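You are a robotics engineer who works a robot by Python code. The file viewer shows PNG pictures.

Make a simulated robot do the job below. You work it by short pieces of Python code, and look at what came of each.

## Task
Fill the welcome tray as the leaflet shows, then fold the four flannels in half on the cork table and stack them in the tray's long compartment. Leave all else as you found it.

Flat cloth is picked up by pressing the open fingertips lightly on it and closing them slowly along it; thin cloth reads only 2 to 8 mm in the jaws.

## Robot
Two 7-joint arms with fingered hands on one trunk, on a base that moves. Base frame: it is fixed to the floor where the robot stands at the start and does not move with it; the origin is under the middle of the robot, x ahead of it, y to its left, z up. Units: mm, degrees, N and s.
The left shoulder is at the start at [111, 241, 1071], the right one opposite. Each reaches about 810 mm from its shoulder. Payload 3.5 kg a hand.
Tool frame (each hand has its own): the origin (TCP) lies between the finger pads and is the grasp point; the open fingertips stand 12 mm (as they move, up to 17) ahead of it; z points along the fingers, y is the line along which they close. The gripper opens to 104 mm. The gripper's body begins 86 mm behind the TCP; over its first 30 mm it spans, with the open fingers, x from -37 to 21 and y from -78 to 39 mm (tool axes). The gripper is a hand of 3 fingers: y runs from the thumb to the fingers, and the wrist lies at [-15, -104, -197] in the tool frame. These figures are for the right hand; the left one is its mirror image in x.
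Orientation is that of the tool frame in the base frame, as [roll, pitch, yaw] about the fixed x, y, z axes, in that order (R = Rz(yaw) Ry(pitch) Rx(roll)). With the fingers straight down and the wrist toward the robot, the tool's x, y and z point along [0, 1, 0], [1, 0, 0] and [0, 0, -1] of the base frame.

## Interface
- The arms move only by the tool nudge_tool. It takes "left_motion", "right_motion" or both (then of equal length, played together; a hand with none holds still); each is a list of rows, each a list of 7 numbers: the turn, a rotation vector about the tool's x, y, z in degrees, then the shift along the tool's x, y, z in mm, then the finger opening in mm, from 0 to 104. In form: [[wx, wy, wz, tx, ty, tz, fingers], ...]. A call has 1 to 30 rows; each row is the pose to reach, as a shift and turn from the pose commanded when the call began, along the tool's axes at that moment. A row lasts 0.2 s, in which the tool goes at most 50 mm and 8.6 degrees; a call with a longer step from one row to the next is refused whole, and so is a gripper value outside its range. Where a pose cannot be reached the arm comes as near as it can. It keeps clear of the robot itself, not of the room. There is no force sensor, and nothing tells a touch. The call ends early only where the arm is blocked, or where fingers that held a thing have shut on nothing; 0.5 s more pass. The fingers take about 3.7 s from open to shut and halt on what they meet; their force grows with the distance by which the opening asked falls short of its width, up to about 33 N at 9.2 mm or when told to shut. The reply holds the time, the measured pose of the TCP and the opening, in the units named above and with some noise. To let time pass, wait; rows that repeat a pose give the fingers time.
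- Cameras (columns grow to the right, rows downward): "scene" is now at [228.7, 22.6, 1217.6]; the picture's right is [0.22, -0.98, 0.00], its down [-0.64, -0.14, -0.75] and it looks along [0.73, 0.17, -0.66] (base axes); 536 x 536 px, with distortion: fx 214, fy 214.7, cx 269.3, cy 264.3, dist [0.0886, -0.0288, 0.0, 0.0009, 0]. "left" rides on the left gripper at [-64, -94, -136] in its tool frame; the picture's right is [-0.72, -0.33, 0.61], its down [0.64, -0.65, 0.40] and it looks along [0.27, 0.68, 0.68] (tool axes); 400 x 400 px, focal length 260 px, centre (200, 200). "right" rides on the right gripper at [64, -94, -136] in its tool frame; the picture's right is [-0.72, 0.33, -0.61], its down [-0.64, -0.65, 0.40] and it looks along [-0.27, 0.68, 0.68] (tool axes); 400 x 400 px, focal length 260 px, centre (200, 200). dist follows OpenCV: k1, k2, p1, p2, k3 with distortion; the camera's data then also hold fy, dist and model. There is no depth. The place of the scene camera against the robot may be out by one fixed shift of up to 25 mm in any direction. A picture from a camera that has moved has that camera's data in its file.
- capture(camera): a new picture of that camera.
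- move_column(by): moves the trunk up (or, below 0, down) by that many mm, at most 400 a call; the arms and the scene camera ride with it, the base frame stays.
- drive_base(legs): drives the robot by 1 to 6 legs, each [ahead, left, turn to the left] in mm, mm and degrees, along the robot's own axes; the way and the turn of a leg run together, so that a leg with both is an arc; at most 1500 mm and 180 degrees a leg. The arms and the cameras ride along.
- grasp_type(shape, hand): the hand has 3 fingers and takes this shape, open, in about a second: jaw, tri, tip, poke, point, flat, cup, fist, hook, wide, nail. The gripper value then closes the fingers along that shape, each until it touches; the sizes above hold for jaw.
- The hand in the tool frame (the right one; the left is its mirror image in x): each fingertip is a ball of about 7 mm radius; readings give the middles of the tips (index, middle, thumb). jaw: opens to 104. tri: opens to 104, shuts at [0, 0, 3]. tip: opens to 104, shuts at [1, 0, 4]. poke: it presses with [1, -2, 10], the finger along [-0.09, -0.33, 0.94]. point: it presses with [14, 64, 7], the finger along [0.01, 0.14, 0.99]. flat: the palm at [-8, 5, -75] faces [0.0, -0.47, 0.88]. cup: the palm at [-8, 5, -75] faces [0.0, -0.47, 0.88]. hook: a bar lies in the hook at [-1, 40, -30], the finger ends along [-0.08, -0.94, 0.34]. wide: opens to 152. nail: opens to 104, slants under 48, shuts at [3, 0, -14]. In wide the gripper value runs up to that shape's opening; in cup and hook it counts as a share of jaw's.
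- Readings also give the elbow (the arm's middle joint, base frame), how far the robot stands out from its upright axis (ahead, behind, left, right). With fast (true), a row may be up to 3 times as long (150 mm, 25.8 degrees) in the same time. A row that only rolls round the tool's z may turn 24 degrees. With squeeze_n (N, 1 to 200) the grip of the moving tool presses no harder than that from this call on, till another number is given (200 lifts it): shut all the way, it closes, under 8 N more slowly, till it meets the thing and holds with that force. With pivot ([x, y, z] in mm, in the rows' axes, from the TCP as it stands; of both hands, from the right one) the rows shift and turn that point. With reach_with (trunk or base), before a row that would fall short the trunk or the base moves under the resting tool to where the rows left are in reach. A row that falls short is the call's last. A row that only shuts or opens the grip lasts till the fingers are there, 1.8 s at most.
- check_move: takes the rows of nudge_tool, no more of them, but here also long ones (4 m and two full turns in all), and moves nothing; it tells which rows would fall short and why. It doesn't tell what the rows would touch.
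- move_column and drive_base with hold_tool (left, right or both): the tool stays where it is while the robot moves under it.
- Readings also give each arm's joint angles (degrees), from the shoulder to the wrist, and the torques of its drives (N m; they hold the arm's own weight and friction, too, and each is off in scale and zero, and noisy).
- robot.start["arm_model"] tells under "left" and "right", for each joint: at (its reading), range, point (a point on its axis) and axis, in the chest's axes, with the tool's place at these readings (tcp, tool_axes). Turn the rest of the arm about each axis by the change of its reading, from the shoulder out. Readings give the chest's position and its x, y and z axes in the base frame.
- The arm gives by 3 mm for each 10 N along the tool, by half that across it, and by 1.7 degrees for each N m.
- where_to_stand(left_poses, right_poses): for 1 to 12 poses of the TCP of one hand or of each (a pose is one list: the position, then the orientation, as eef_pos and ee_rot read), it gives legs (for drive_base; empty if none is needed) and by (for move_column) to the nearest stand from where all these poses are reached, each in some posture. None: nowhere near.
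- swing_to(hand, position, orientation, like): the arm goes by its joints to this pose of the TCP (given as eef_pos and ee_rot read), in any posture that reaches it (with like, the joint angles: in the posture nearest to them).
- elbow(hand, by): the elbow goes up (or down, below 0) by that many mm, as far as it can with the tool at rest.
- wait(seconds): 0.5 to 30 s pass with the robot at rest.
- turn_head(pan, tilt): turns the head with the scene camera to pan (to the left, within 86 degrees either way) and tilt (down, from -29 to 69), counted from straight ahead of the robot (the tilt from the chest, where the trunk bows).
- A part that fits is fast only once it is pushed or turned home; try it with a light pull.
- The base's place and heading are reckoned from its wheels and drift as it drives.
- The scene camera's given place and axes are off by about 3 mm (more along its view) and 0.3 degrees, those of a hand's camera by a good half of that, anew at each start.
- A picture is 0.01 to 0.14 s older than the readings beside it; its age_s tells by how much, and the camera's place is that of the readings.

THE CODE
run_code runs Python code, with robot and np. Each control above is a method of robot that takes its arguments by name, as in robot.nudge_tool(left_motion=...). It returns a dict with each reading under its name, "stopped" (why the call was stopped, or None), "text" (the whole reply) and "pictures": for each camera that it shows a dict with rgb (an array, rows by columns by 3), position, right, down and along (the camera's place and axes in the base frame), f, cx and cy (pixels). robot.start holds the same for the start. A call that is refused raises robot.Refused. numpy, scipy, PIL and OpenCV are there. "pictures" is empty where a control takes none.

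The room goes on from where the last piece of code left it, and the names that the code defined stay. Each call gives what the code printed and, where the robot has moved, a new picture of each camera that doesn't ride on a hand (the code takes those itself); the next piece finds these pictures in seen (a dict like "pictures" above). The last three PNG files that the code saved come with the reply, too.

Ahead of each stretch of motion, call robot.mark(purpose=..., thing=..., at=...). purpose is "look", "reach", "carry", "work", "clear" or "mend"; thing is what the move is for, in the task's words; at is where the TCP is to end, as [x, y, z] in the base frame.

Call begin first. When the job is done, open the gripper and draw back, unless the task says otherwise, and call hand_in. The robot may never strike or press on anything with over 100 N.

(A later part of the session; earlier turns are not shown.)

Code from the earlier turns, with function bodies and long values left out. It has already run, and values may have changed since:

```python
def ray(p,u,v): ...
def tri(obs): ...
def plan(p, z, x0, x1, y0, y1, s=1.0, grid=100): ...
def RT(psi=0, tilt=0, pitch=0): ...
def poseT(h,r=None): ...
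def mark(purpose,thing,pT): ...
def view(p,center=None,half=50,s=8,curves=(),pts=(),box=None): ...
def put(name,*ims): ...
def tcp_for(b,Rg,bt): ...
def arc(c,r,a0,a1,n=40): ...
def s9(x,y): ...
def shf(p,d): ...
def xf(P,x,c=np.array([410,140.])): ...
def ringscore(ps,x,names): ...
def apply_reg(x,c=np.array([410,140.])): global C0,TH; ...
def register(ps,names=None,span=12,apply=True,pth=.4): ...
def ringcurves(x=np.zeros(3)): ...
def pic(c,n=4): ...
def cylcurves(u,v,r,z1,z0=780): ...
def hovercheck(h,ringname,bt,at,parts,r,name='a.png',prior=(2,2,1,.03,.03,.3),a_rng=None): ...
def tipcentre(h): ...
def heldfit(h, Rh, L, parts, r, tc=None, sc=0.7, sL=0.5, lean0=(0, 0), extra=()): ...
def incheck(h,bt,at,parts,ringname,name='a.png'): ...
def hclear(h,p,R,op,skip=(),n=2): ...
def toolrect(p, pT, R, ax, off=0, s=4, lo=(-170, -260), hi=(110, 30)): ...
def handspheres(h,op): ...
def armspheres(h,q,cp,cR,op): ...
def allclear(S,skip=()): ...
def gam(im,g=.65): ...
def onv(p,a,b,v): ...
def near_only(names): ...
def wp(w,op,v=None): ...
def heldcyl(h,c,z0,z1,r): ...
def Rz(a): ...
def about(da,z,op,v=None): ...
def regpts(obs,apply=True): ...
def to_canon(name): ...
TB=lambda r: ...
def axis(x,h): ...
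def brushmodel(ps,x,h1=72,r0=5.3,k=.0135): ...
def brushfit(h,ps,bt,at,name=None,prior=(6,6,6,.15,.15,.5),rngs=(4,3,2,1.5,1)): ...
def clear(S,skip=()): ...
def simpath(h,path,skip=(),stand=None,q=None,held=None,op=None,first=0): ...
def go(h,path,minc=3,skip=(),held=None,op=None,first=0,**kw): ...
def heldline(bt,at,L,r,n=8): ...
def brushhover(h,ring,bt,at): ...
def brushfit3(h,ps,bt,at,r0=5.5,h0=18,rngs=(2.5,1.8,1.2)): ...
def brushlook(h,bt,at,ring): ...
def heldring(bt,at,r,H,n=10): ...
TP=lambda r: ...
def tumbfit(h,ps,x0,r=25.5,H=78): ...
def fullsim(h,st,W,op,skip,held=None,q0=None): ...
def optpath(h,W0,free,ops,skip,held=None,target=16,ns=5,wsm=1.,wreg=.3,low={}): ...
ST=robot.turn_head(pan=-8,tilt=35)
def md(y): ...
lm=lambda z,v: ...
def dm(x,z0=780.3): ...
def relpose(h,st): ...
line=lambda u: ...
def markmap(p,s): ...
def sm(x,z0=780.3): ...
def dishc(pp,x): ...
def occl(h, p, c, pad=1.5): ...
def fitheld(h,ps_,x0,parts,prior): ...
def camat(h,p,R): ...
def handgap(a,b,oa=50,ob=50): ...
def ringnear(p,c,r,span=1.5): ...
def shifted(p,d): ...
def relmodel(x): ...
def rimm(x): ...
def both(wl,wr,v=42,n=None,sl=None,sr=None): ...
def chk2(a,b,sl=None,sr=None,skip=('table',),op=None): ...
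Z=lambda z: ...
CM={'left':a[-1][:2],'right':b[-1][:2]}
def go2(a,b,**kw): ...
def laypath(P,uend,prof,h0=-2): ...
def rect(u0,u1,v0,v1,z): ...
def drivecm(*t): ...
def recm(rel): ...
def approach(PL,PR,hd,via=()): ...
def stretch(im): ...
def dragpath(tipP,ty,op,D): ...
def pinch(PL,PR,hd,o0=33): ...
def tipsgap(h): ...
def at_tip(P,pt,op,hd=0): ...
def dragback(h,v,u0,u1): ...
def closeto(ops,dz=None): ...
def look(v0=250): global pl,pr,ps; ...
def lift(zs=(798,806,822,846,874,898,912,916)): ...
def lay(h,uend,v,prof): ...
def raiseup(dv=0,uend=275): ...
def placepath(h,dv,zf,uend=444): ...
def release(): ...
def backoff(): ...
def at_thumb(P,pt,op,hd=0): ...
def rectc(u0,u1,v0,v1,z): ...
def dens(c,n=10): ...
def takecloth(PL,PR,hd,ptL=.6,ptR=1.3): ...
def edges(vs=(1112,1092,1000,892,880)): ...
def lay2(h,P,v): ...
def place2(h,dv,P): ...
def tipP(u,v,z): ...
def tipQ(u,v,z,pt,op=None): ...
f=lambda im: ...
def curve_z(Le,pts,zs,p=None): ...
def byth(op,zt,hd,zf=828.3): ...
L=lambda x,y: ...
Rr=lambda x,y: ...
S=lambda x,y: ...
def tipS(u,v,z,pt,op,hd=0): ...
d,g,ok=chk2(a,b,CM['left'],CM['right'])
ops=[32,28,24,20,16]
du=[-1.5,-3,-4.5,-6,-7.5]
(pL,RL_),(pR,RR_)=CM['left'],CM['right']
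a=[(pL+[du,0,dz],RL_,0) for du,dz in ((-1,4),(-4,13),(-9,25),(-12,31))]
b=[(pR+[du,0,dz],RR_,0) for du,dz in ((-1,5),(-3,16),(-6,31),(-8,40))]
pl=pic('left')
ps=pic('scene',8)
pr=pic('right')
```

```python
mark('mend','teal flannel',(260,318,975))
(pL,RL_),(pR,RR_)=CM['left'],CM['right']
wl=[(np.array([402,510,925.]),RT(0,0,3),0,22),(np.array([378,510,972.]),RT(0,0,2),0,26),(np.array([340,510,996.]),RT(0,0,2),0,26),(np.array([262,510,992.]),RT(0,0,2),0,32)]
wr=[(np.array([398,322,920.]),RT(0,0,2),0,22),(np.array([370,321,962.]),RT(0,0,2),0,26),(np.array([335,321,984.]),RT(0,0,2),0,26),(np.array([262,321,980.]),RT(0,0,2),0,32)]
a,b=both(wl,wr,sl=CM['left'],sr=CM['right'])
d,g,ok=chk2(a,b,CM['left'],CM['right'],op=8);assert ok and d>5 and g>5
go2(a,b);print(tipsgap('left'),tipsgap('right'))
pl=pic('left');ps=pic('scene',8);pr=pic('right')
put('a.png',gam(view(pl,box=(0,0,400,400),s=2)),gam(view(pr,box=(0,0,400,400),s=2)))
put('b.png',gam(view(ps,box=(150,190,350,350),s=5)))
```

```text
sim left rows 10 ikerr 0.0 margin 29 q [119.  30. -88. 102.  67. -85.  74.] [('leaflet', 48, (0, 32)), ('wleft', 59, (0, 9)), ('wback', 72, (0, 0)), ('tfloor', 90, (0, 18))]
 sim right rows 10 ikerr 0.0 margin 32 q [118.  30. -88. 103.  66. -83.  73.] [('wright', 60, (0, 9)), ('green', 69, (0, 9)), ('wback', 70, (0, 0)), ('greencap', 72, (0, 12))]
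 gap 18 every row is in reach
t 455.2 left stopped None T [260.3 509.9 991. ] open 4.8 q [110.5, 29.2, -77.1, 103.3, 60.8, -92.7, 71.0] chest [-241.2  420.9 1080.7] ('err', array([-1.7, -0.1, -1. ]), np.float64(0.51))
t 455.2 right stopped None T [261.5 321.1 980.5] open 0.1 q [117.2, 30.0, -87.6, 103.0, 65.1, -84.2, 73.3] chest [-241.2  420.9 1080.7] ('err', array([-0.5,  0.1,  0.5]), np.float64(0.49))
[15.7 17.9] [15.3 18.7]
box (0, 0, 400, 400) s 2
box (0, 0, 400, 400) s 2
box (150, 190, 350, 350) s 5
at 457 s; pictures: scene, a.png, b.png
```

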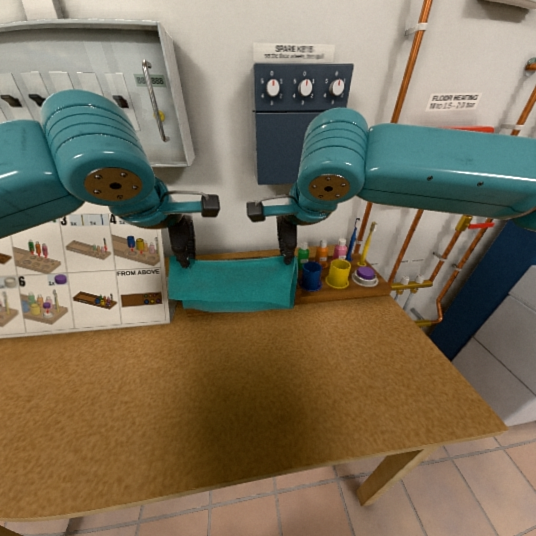

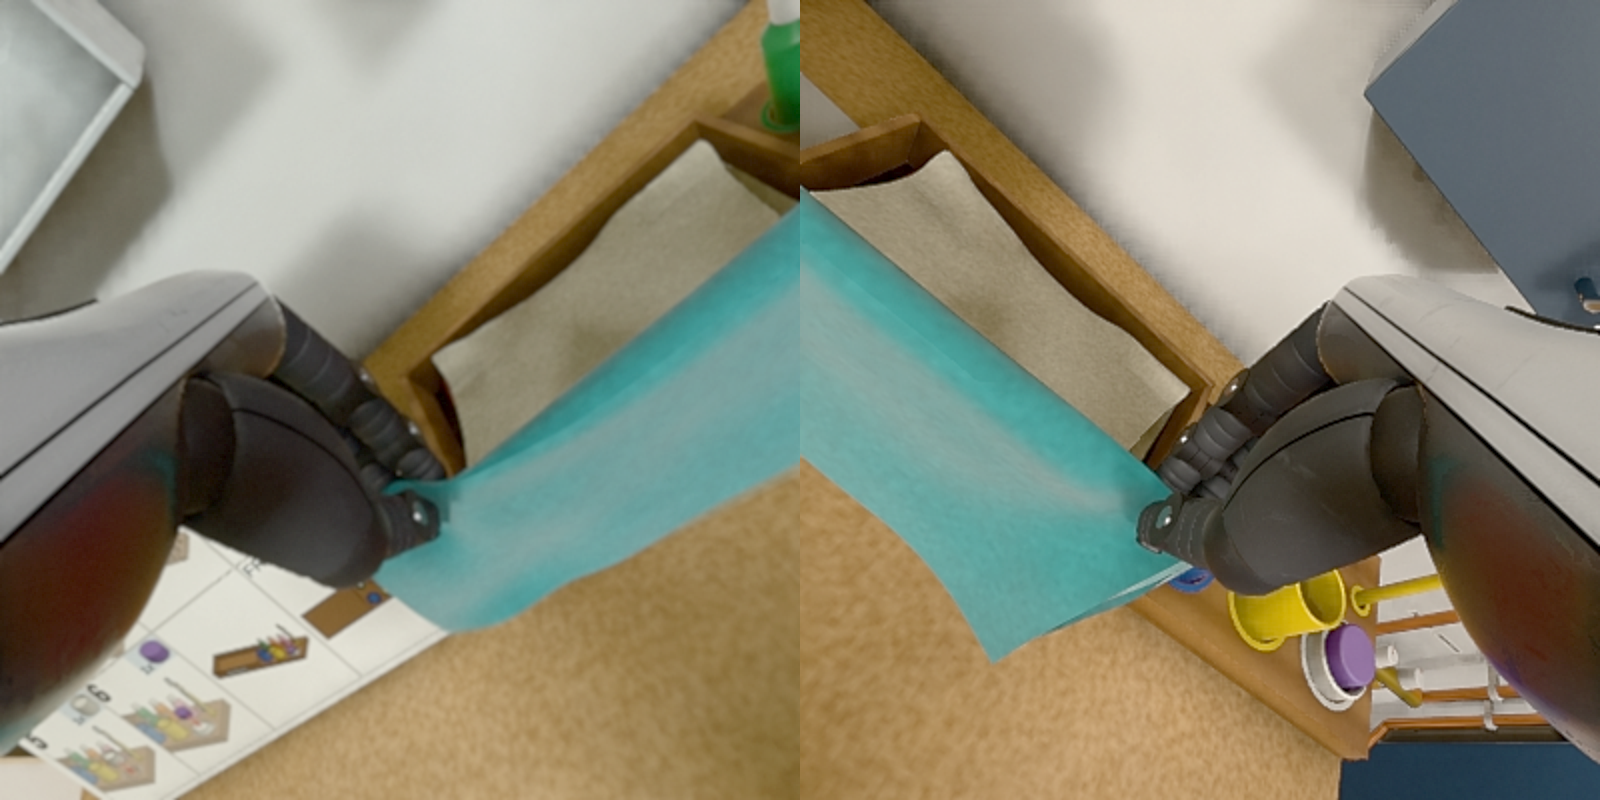

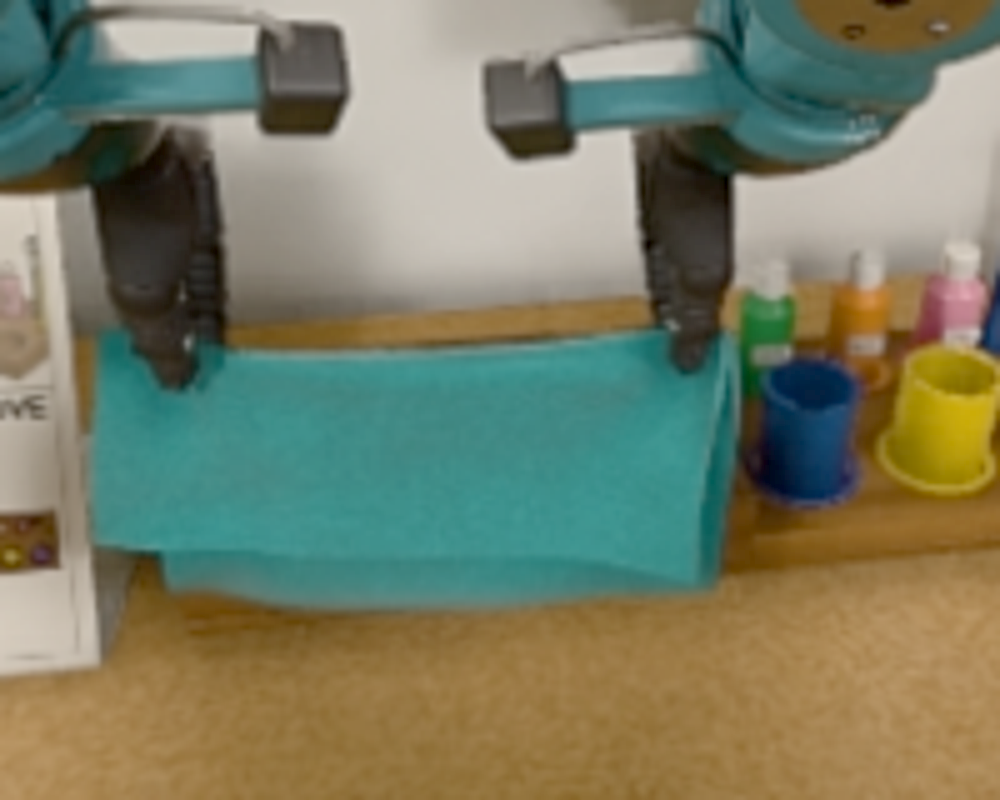

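```python
S=lambda x,y:(ps,150+x/5,190+y/5)
print('near L',tri([(pl,455/2,632/2),S(95,542)]))
print('near R',tri([(pr,(993-800)/2,662/2),S(700,590)]))
def onu(p,x,y,u):
    o,d=ray(p,x,y);return o+d*(u-o[0])/d[0]
for u in (255,270,285): print(u,'farL',onu(*S(167,588),u),'farMid',onu(*S(430,610),u),'farR',onu(*S(720,583),u),'nearMid',onu(*S(430,558),u-20))
print('fold ends',onu(*S(100,330),262),onu(*S(735,335),262))
print(ST['left_fingertips'],ST['right_fingertips'])
put('a.png',gam(plan(pl,830,300,510,250,570,2.6)),gam(plan(pr,830,300,510,250,570,2.6)))
put('b.png',gam(view(pl,box=(160,200,280,320),s=6)),gam(view(pr,box=(120,200,240,320),s=6)))
```

```text
near L (array([251.4, 560. , 912.1]), [1.3, 1.3])
near R (array([220.3, 319.8, 875.5]), [0.7, 0.7])
255 farL [255.  541.9 879.5] farMid [255.  435.5 846.2] farR [255.  299.2 840.8] nearMid [235.  431.5 898.1]
270 farL [270.  547.6 864.9] farMid [270.  436.5 830.1] farR [270.  294.3 824.4] nearMid [250.  432.3 883.4]
285 farL [285.  553.2 850.2] farMid [285.  437.5 814. ] farR [285.  289.4 808.1] nearMid [265.  433.2 868.7]
fold ends [ 262.   538.5 1004. ] [262.  299.8 976.9]
[[-3.4, 8.0, 3.4], [11.6, 11.5, 3.2], [5.1, -5.1, 1.8]] [[3.7, 6.7, 4.4], [-11.2, 5.8, 4.9], [0.9, -8.3, 3.0]]
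box (160, 200, 280, 320) s 6
box (120, 200, 240, 320) s 6
at 457 s; pictures: a.png, b.png
```

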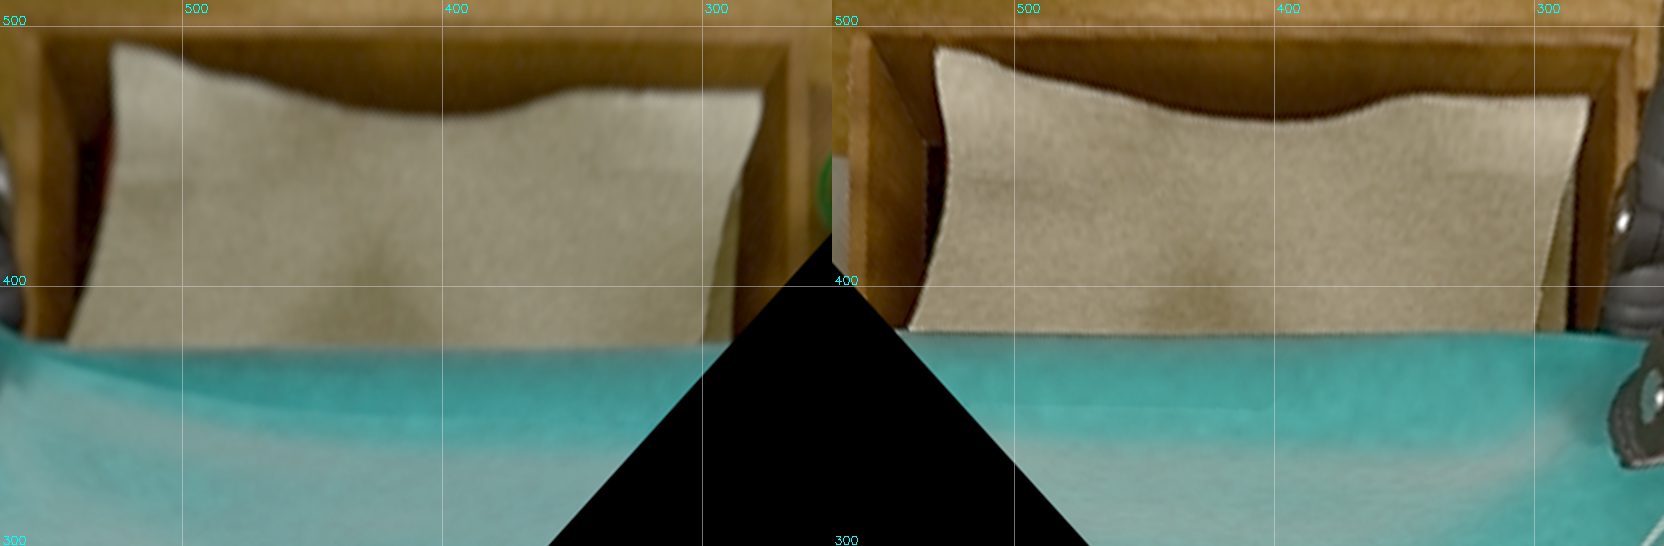

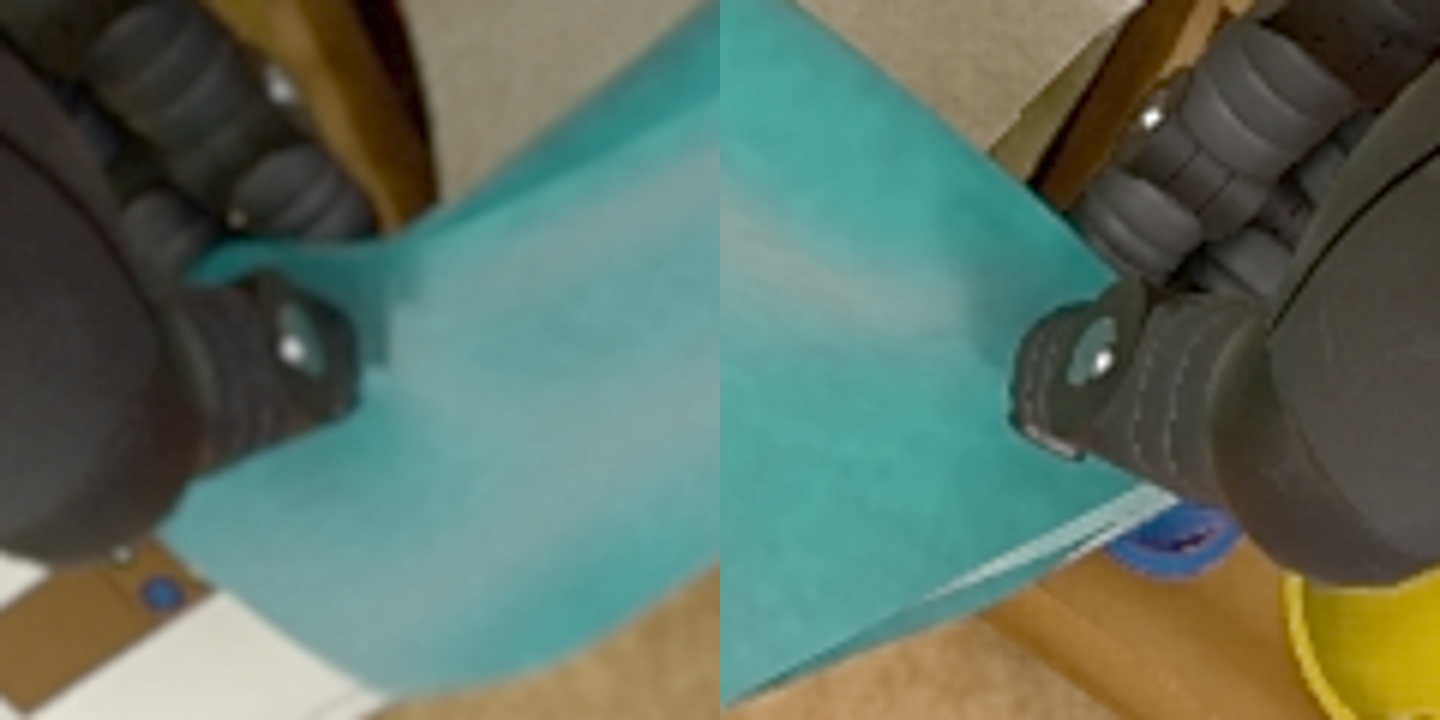

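```python
mark('mend','teal flannel',(264,321,801))
P=[(240,0,0),(204,-8,-4),(166,-22,-9),(134,-36,-14),(114,-48,-16),(110,-60,-16)]
Q=[(130,913,-12),(162,896,-6),(194,872,0),(224,845,6),(246,821,11),(259,806,13),(264,801,14)]
def mk(h,z0,du=0):
    v=CM[h][0][1];n=len(P)
    r=[(np.array([u,v,CM[h][0][2]+(z0-CM[h][0][2])*dz/-60]),RT(0,0,pt),0) for u,dz,pt in P]
    return r+[(np.array([u+du*(i+1)/7,v,z]),RT(0,0,pt),0) for i,(u,z,pt) in enumerate(Q)]
a=mk('left',919,2);b=mk('right',918)
d,g,ok=chk2(a,b,CM['left'],CM['right'],op=8);assert ok and d>5 and g>5
go2(a,b);print(tipsgap('left'),tipsgap('right'))
pl=pic('left');ps=pic('scene',8);pr=pic('right')
put('a.png',gam(view(pl,box=(0,0,400,400),s=2)),gam(view(pr,box=(0,0,400,400),s=2)))
put('b.png',gam(plan(ps,785,80,330,250,600,2.5)))
```

```text
sim left rows 13 ikerr 0.1 margin 19 q [  95.   31. -100.  111.   25.  -77.   93.] [('wfront', 12, (12, 4)), ('wleft', 28, (12, 13)), ('tfloor', 28, (12, 1)), ('plate', 70, (12, 9))]
 sim right rows 13 ikerr 0.1 margin 19 q [ 94.  32. -99. 110.  25. -76.  92.] [('wfront', 14, (12, 4)), ('tfloor', 30, (12, 1)), ('wright', 35, (12, 13)), ('trayblock', 47, (12, 12))]
 gap 19 every row is in reach
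t 460.2 left stopped None T [264.9 510.1 800.5] open 4.6 q [92.6, 31.7, -97.1, 110.9, 23.9, -78.2, 91.4] chest [-241.2  420.8 1079.8] ('err', array([-1.1,  0.1, -0.5]), np.float64(0.2))
t 460.2 right stopped None T [262.7 320.5 801.8] open 0.0 q [98.1, 31.1, -103.1, 110.7, 26.4, -74.8, 94.7] chest [-241.2  420.8 1079.8] ('err', array([-1.3, -0.5,  0.8]), np.float64(0.41))
[14.1 15.8] [17.4 19.6]
box (0, 0, 400, 400) s 2
box (0, 0, 400, 400) s 2
at 460 s; pictures: scene, a.png, b.png
```

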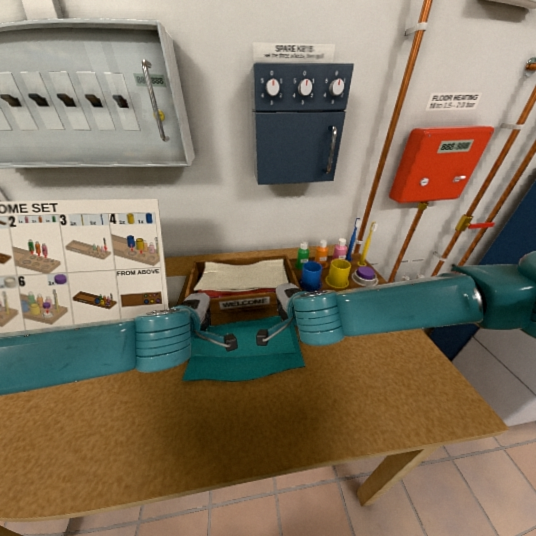

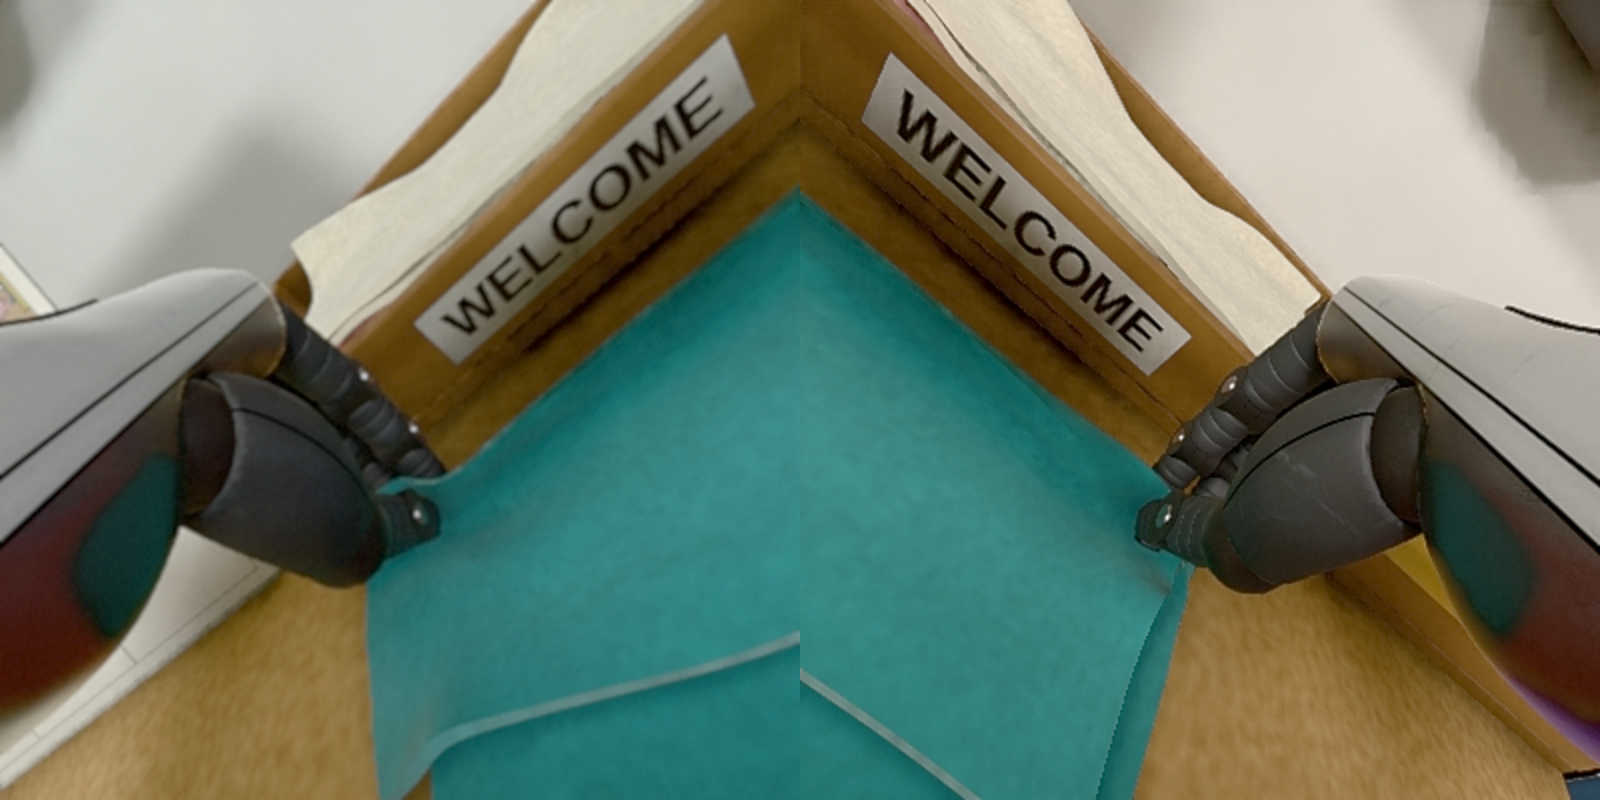

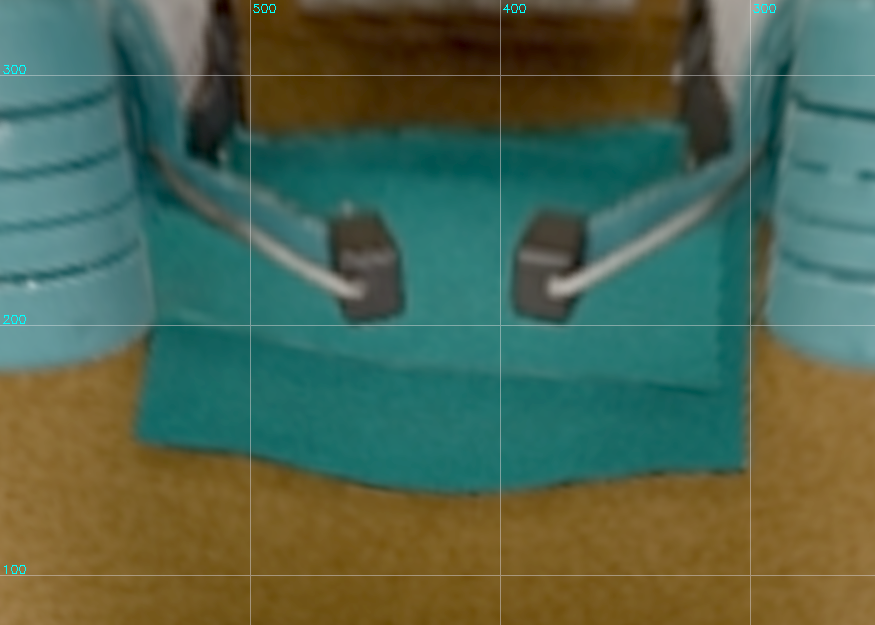

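```python
mark('mend','teal flannel',(178,330,800))
(pL,RL_),(pR,RR_)=CM['left'],CM['right']
go2([(pL+[-3,0,1],RT(0,0,12),22)],[(pR+[-3,0,1],RT(0,0,12),22)])
def appr(p,u,v):
    return [(p+[-4,0,12],RT(0,0,10),28,12),(p+[-12,0,34],RT(0,0,4),30,20),at_tip([u+8,v,828],-12,30)+(24,),at_tip([u,v,808],-16,30)+(14,)]
a,b=both(appr(pL,222,519),appr(pR,198,330),sl=CM['left'],sr=CM['right'])
d,g,ok=chk2(a,b,CM['left'],CM['right']);assert ok and d>2 and g>3
go2(a,b)
pl=pic('left');ps=pic('scene',8);pr=pic('right')
put('a.png',gam(view(pl,box=(100,100,400,400),s=2.66)),gam(view(pr,box=(0,100,300,400),s=2.66)))
put('b.png',gam(plan(ps,785,80,330,250,600,2.5)))
put('c.png',gam(plan(pl,787,100,310,400,590,3.5)),gam(plan(pr,787,100,310,260,450,3.5)))
```

```text
t 460.9 left stopped None T [262.9 511.2 800.5] open 18.0 q [93.0, 31.7, -96.6, 110.7, 26.1, -78.4, 90.5] chest [-240.6  421.  1079.6] ('err', array([-0.1,  1.2, -1.5]), np.float64(0.68))
t 460.9 right stopped None T [260.9 320.9 802.4] open 17.2 q [98.4, 31.2, -102.5, 110.6, 28.6, -74.6, 93.8] chest [-240.6  421.  1079.6] ('err', array([-0.1, -0.1,  0.4]), np.float64(0.36))
 sim left rows 8 ikerr 0.0 margin 32 q [101.  32. -93. 106.  65. -81.  77.] [('wfront', 12, (0, 3)), ('tfloor', 26, (0, 0)), ('wleft', 28, (0, 13)), ('plate', 70, (0, 9))]
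 sim right rows 8 ikerr 0.0 margin 32 q [103.  30. -95. 109.  66. -81.  81.] [('wfront', 13, (0, 3)), ('tfloor', 28, (0, 0)), ('wright', 34, (0, 13)), ('trayblock', 47, (0, 11))]
 gap 19 every row is in reach
t 463.2 left stopped None T [201.  519.7 816.4] open 29.4 q [96.6, 32.3, -88.0, 105.9, 62.6, -84.3, 75.2] chest [-240.9  420.9 1080.1] ('err', array([-1. ,  0.7, -1.5]), np.float64(0.29))
t 463.2 right stopped None T [177.6 330.3 817.3] open 29.2 q [103.6, 29.9, -96.5, 109.2, 66.0, -80.4, 81.7] chest [-240.9  420.9 1080.1] ('err', array([-0.3,  0.3, -0.6]), np.float64(0.33))
box (100, 100, 400, 400) s 2.66
box (0, 100, 300, 400) s 2.66
at 463 s; pictures: scene, a.png, b.png, c.png
```

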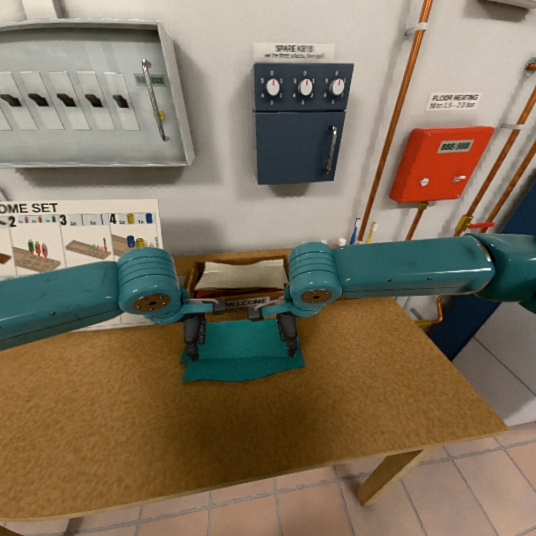

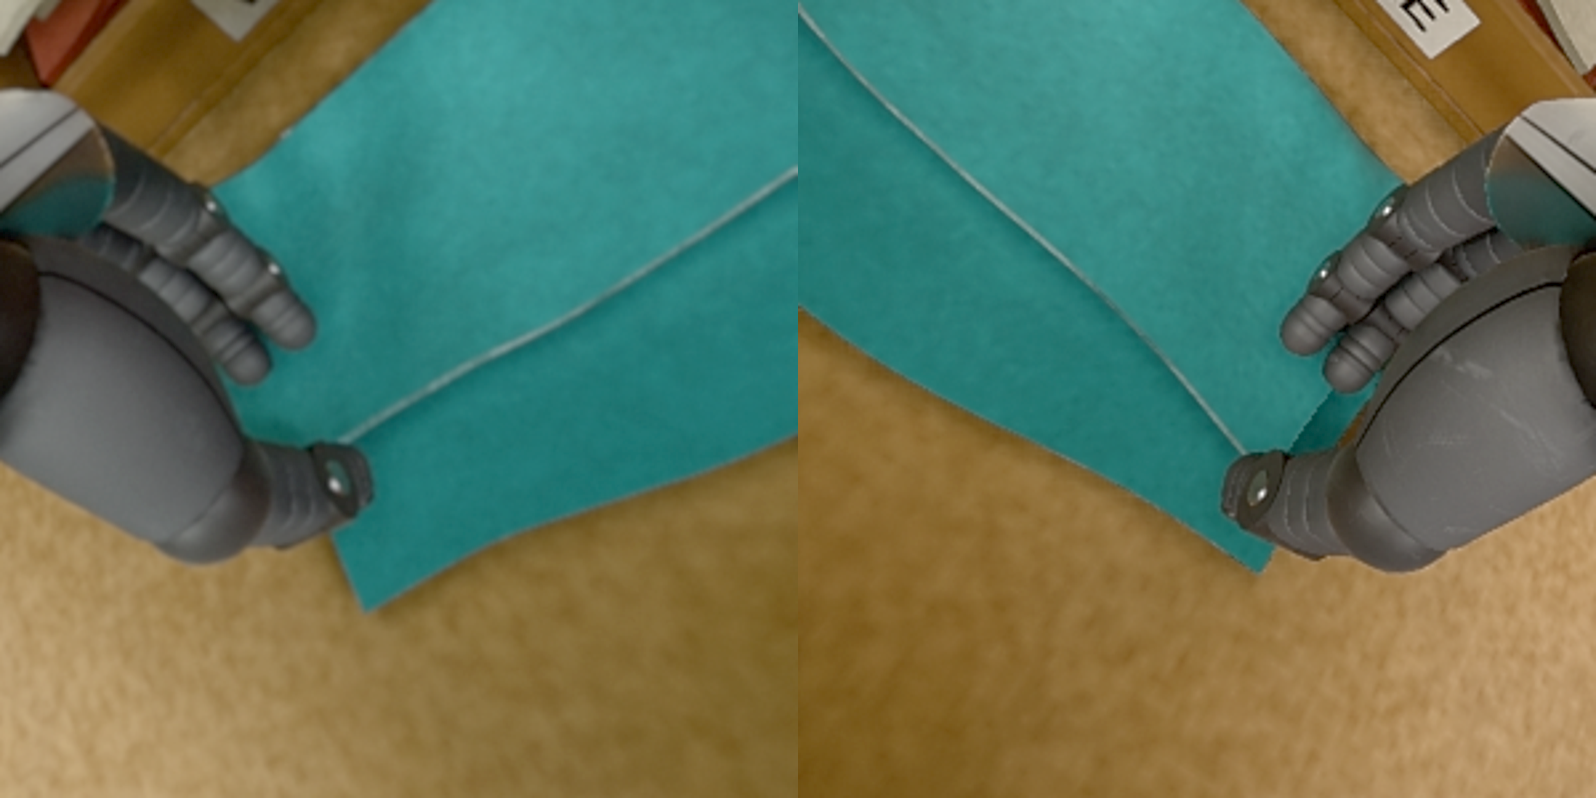

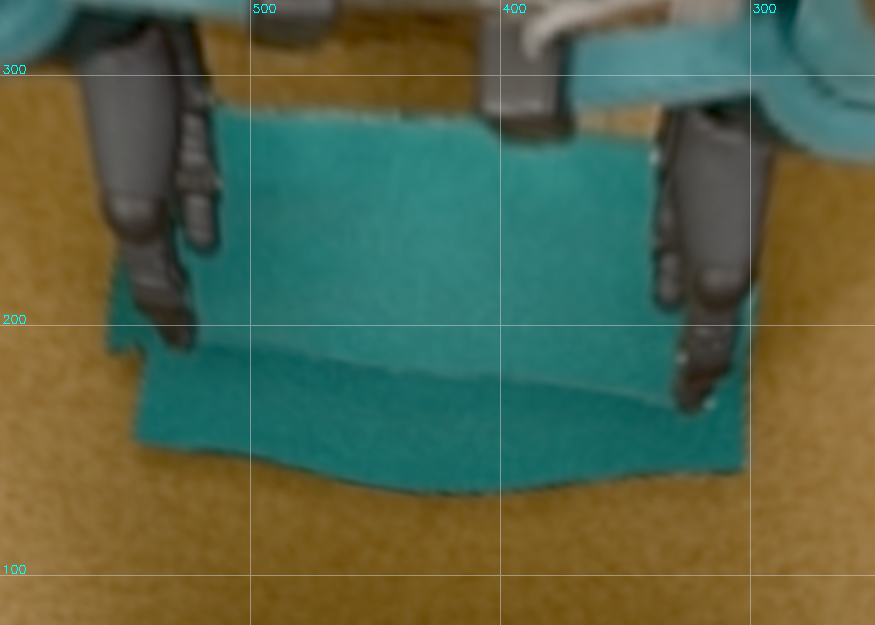

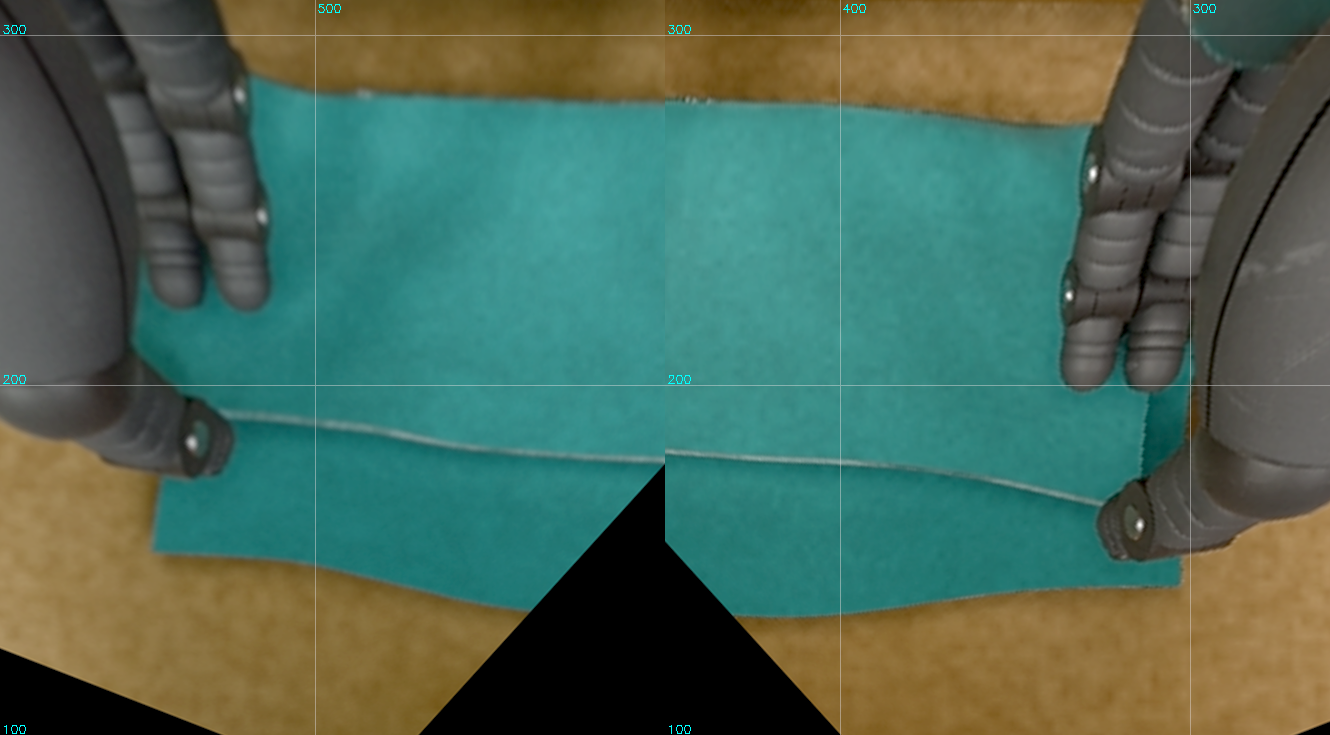

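```python
mark('mend','teal flannel',(128,324,803))
def dr(u,v,z): return at_tip([u,v,z],-16,30)
a=[dr(220,519,800),dr(220,519,794.5),dr(220,519,793.3),dr(215,518.3,793.3),dr(205,517,793.3),dr(194,515.5,793.3)]
b=[dr(195,331,799),dr(195,331,793.5),dr(195,331,792.4),dr(191,330.3,792.4),dr(184,329,792.4),dr(176,327.5,792.4)]
d,g,ok=chk2(a,b,CM['left'],CM['right']);assert ok and d>2 and g>3
go2(a,b)
for h in CM:
    p,R=poseT(h);print(h,(np.array(ST[h+'_fingertips'])@R.T+p).round(1).tolist())
pl=pic('left');ps=pic('scene',8);pr=pic('right')
put('b.png',gam(plan(ps,785,80,330,250,600,2.5)))
put('c.png',gam(plan(pl,787,100,310,400,590,3.5)),gam(plan(pr,787,100,310,260,450,3.5)))
```

```text
sim left rows 6 ikerr 0.0 margin 32 q [ 99.  33. -94. 112.  62. -82.  82.] [('wfront', 54, (0, 4)), ('wleft', 58, (0, 13)), ('tfloor', 61, (2, 4)), ('plate', 83, (2, 13))]
 sim right rows 6 ikerr 0.0 margin 30 q [101.  32. -97. 114.  63. -81.  85.] [('wfront', 79, (0, 4)), ('tfloor', 84, (2, 4)), ('wright', 91, (0, 13)), ('trayblock', 98, (2, 13))]
 gap 21 every row is in reach
t 464.9 left stopped None T [175.5 516.1 803.2] open 31.6 q [95.6, 33.2, -90.0, 111.8, 59.9, -84.7, 80.8] chest [-240.9  421.  1080.2] ('err', array([ 1.6,  0.6, -0. ]), np.float64(0.73))
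t 464.9 right stopped None T [157.3 328.  803.1] open 29.8 q [101.7, 31.4, -97.4, 114.2, 62.5, -81.0, 85.7] chest [-240.9  421.  1080.2] ('err', array([1.4, 0.5, 0.8]), np.float64(0.64))
left [[196.9, 509.5, 793.9], [195.2, 527.8, 793.6], [152.5, 516.1, 806.4]]
right [[178.8, 335.0, 793.0], [178.0, 317.0, 793.1], [133.8, 327.9, 806.2]]
at 465 s; pictures: scene, b.png, c.png
```

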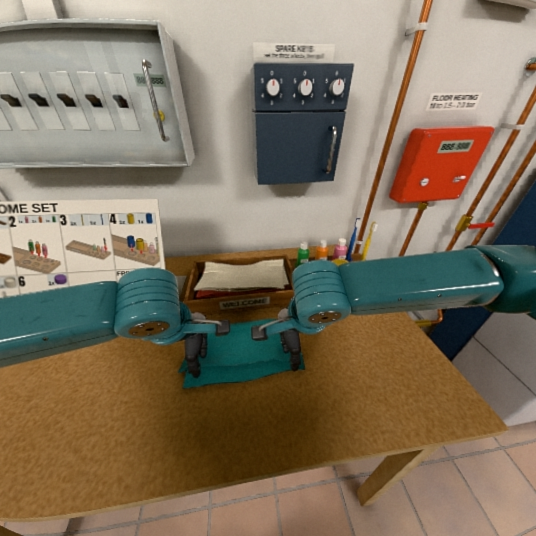

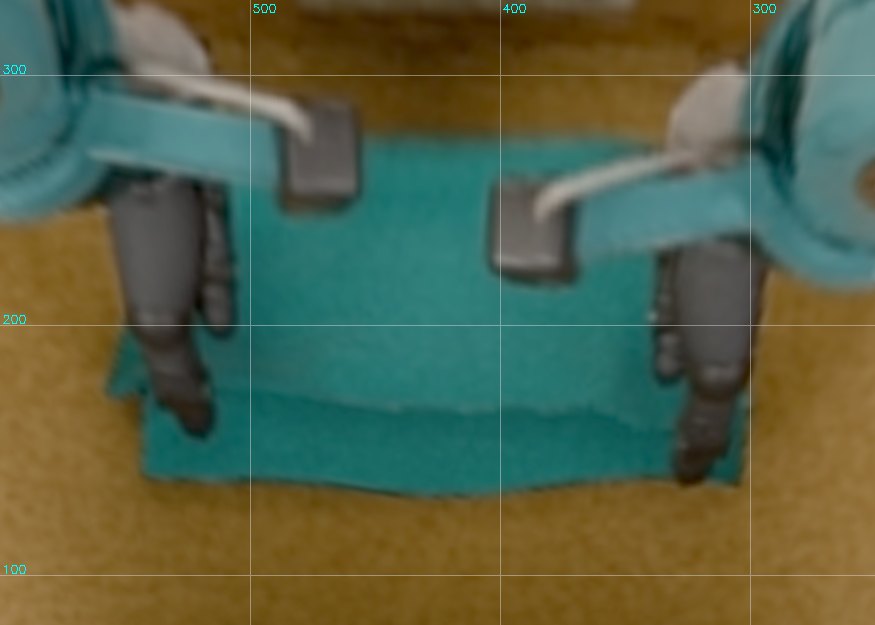

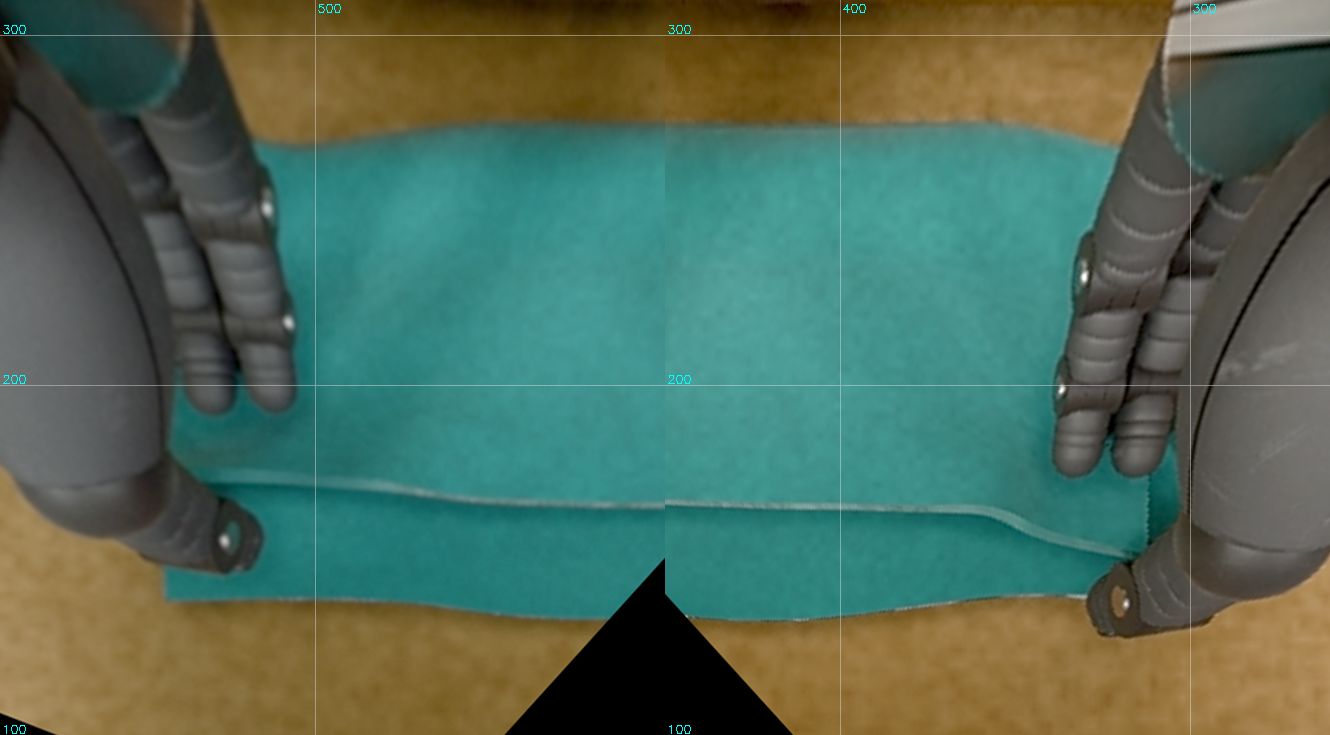

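```python
a=[dr(192,515,794.6),dr(186,513.5,794.8),dr(178,511.5,794.8),dr(172,510,794.8)]
b=[dr(174,327,793.4),dr(170,325.5,793.5),dr(164,323.5,793.5),dr(160,322,793.5)]
d,g,ok=chk2(a,b,CM['left'],CM['right']);assert ok and d>2 and g>3
go2(a,b)
for h in CM:
    p,R=poseT(h);print(h,(np.array(ST[h+'_fingertips'])@R.T+p).round(1).tolist())
pl=pic('left');ps=pic('scene',8);pr=pic('right')
put('b.png',gam(plan(ps,785,80,330,250,600,2.5)))
put('c.png',gam(plan(pl,787,90,300,400,590,3.5)),gam(plan(pr,787,90,300,260,450,3.5)))
```

```text
sim left rows 4 ikerr 0.0 margin 28 q [100.  33. -95. 116.  62. -83.  87.] [('wfront', 82, (0, 4)), ('wleft', 86, (0, 13)), ('tfloor', 87, (0, 4)), ('leaflet', 106, (0, 13))]
 sim right rows 4 ikerr 0.0 margin 26 q [102.  33. -98. 118.  62. -82.  88.] [('wfront', 100, (0, 4)), ('tfloor', 104, (0, 4)), ('wright', 108, (0, 13)), ('trayblock', 115, (0, 13))]
 gap 19 every row is in reach
t 466.2 left stopped None T [151.6 510.9 803.5] open 30.6 q [95.2, 33.3, -89.9, 116.7, 59.4, -87.2, 84.9] chest [-240.6  421.2 1079.6] ('err', array([-0.3,  0.9, -1.2]), np.float64(0.48))
t 466.2 right stopped None T [140.  322.  803.5] open 29.5 q [102.6, 33.1, -98.4, 118.5, 62.5, -81.6, 88.3] chest [-240.6  421.2 1079.6] ('err', array([ 0.1, -0. ,  0.1]), np.float64(0.43))
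left [[171.7, 505.8, 793.1], [171.3, 522.5, 793.8], [128.6, 510.9, 806.8]]
right [[159.3, 327.6, 794.2], [160.5, 311.0, 795.3], [116.5, 321.9, 806.7]]
at 466 s; pictures: scene, b.png, c.png
```

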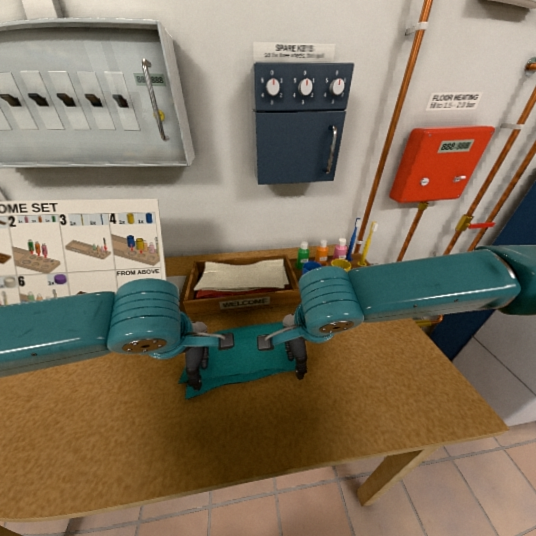

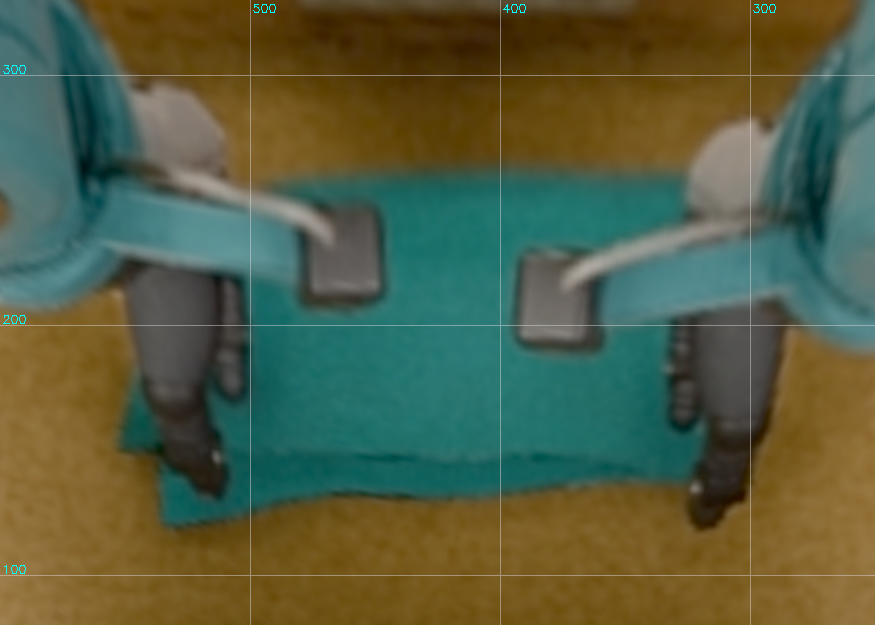

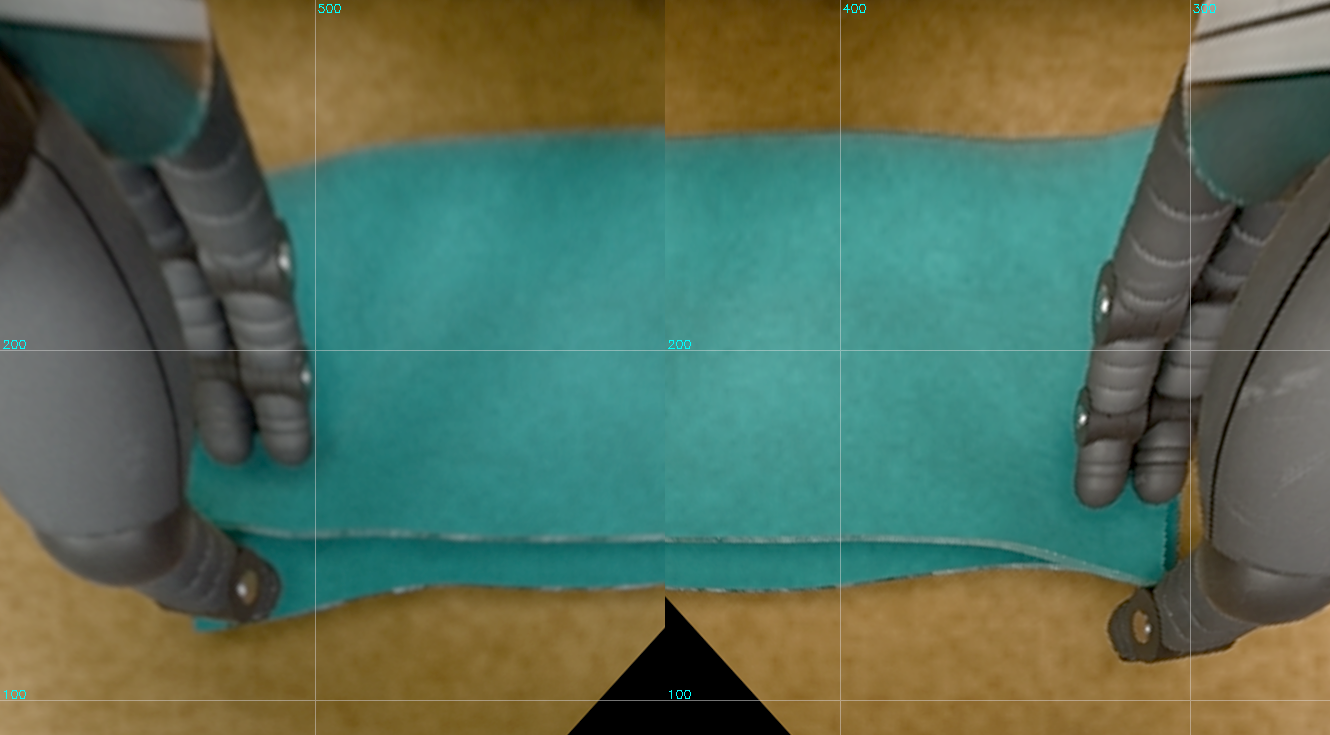

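```python
a=[dr(171,510,796.6),dr(166,509,796.6),dr(158,507.5,796.6),dr(152,506.5,796.6)]
b=[dr(159,322,793.5),dr(157,321.5,793.5),dr(154,320.5,793.5),dr(152,320,793.5)]
d,g,ok=chk2(a,b,CM['left'],CM['right']);assert ok and d>2 and g>3
go2(a,b)
for h in CM:
    p,R=poseT(h);print(h,(np.array(ST[h+'_fingertips'])@R.T+p).round(1).tolist())
pl=pic('left');ps=pic('scene',8);pr=pic('right')
put('b.png',gam(plan(ps,785,60,310,250,600,2.5)))
put('c.png',gam(plan(pl,787,80,290,400,590,3.5)),gam(plan(pr,787,80,290,260,450,3.5)))
```

```text
sim left rows 4 ikerr 0.1 margin 23 q [101.  33. -96. 121.  62. -84.  91.] [('wfront', 103, (0, 4)), ('wleft', 107, (0, 13)), ('tfloor', 108, (0, 4)), ('leaflet', 125, (0, 13))]
 sim right rows 4 ikerr 0.0 margin 24 q [102.  34. -98. 120.  62. -82.  89.] [('wfront', 115, (0, 4)), ('tfloor', 119, (0, 4)), ('wright', 121, (0, 13)), ('trayblock', 127, (0, 13))]
 gap 17 every row is in reach
t 467.5 left stopped None T [132.  507.3 805. ] open 30.8 q [94.8, 33.3, -89.8, 120.7, 59.0, -89.3, 88.3] chest [-240.7  421.  1079.6] ('err', array([ 0.1,  0.8, -1.5]), np.float64(0.41))
t 467.5 right stopped None T [132.4 319.6 803.8] open 28.9 q [102.5, 33.8, -98.4, 120.5, 62.1, -82.1, 89.3] chest [-240.7  421.  1079.6] ('err', array([ 0.5, -0.4,  0.4]), np.float64(0.43))
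left [[151.8, 501.8, 794.6], [151.6, 519.0, 795.3], [109.0, 507.4, 808.4]]
right [[151.6, 325.8, 793.8], [151.4, 309.0, 793.8], [108.9, 319.6, 807.0]]
at 468 s; pictures: scene, b.png, c.png
```

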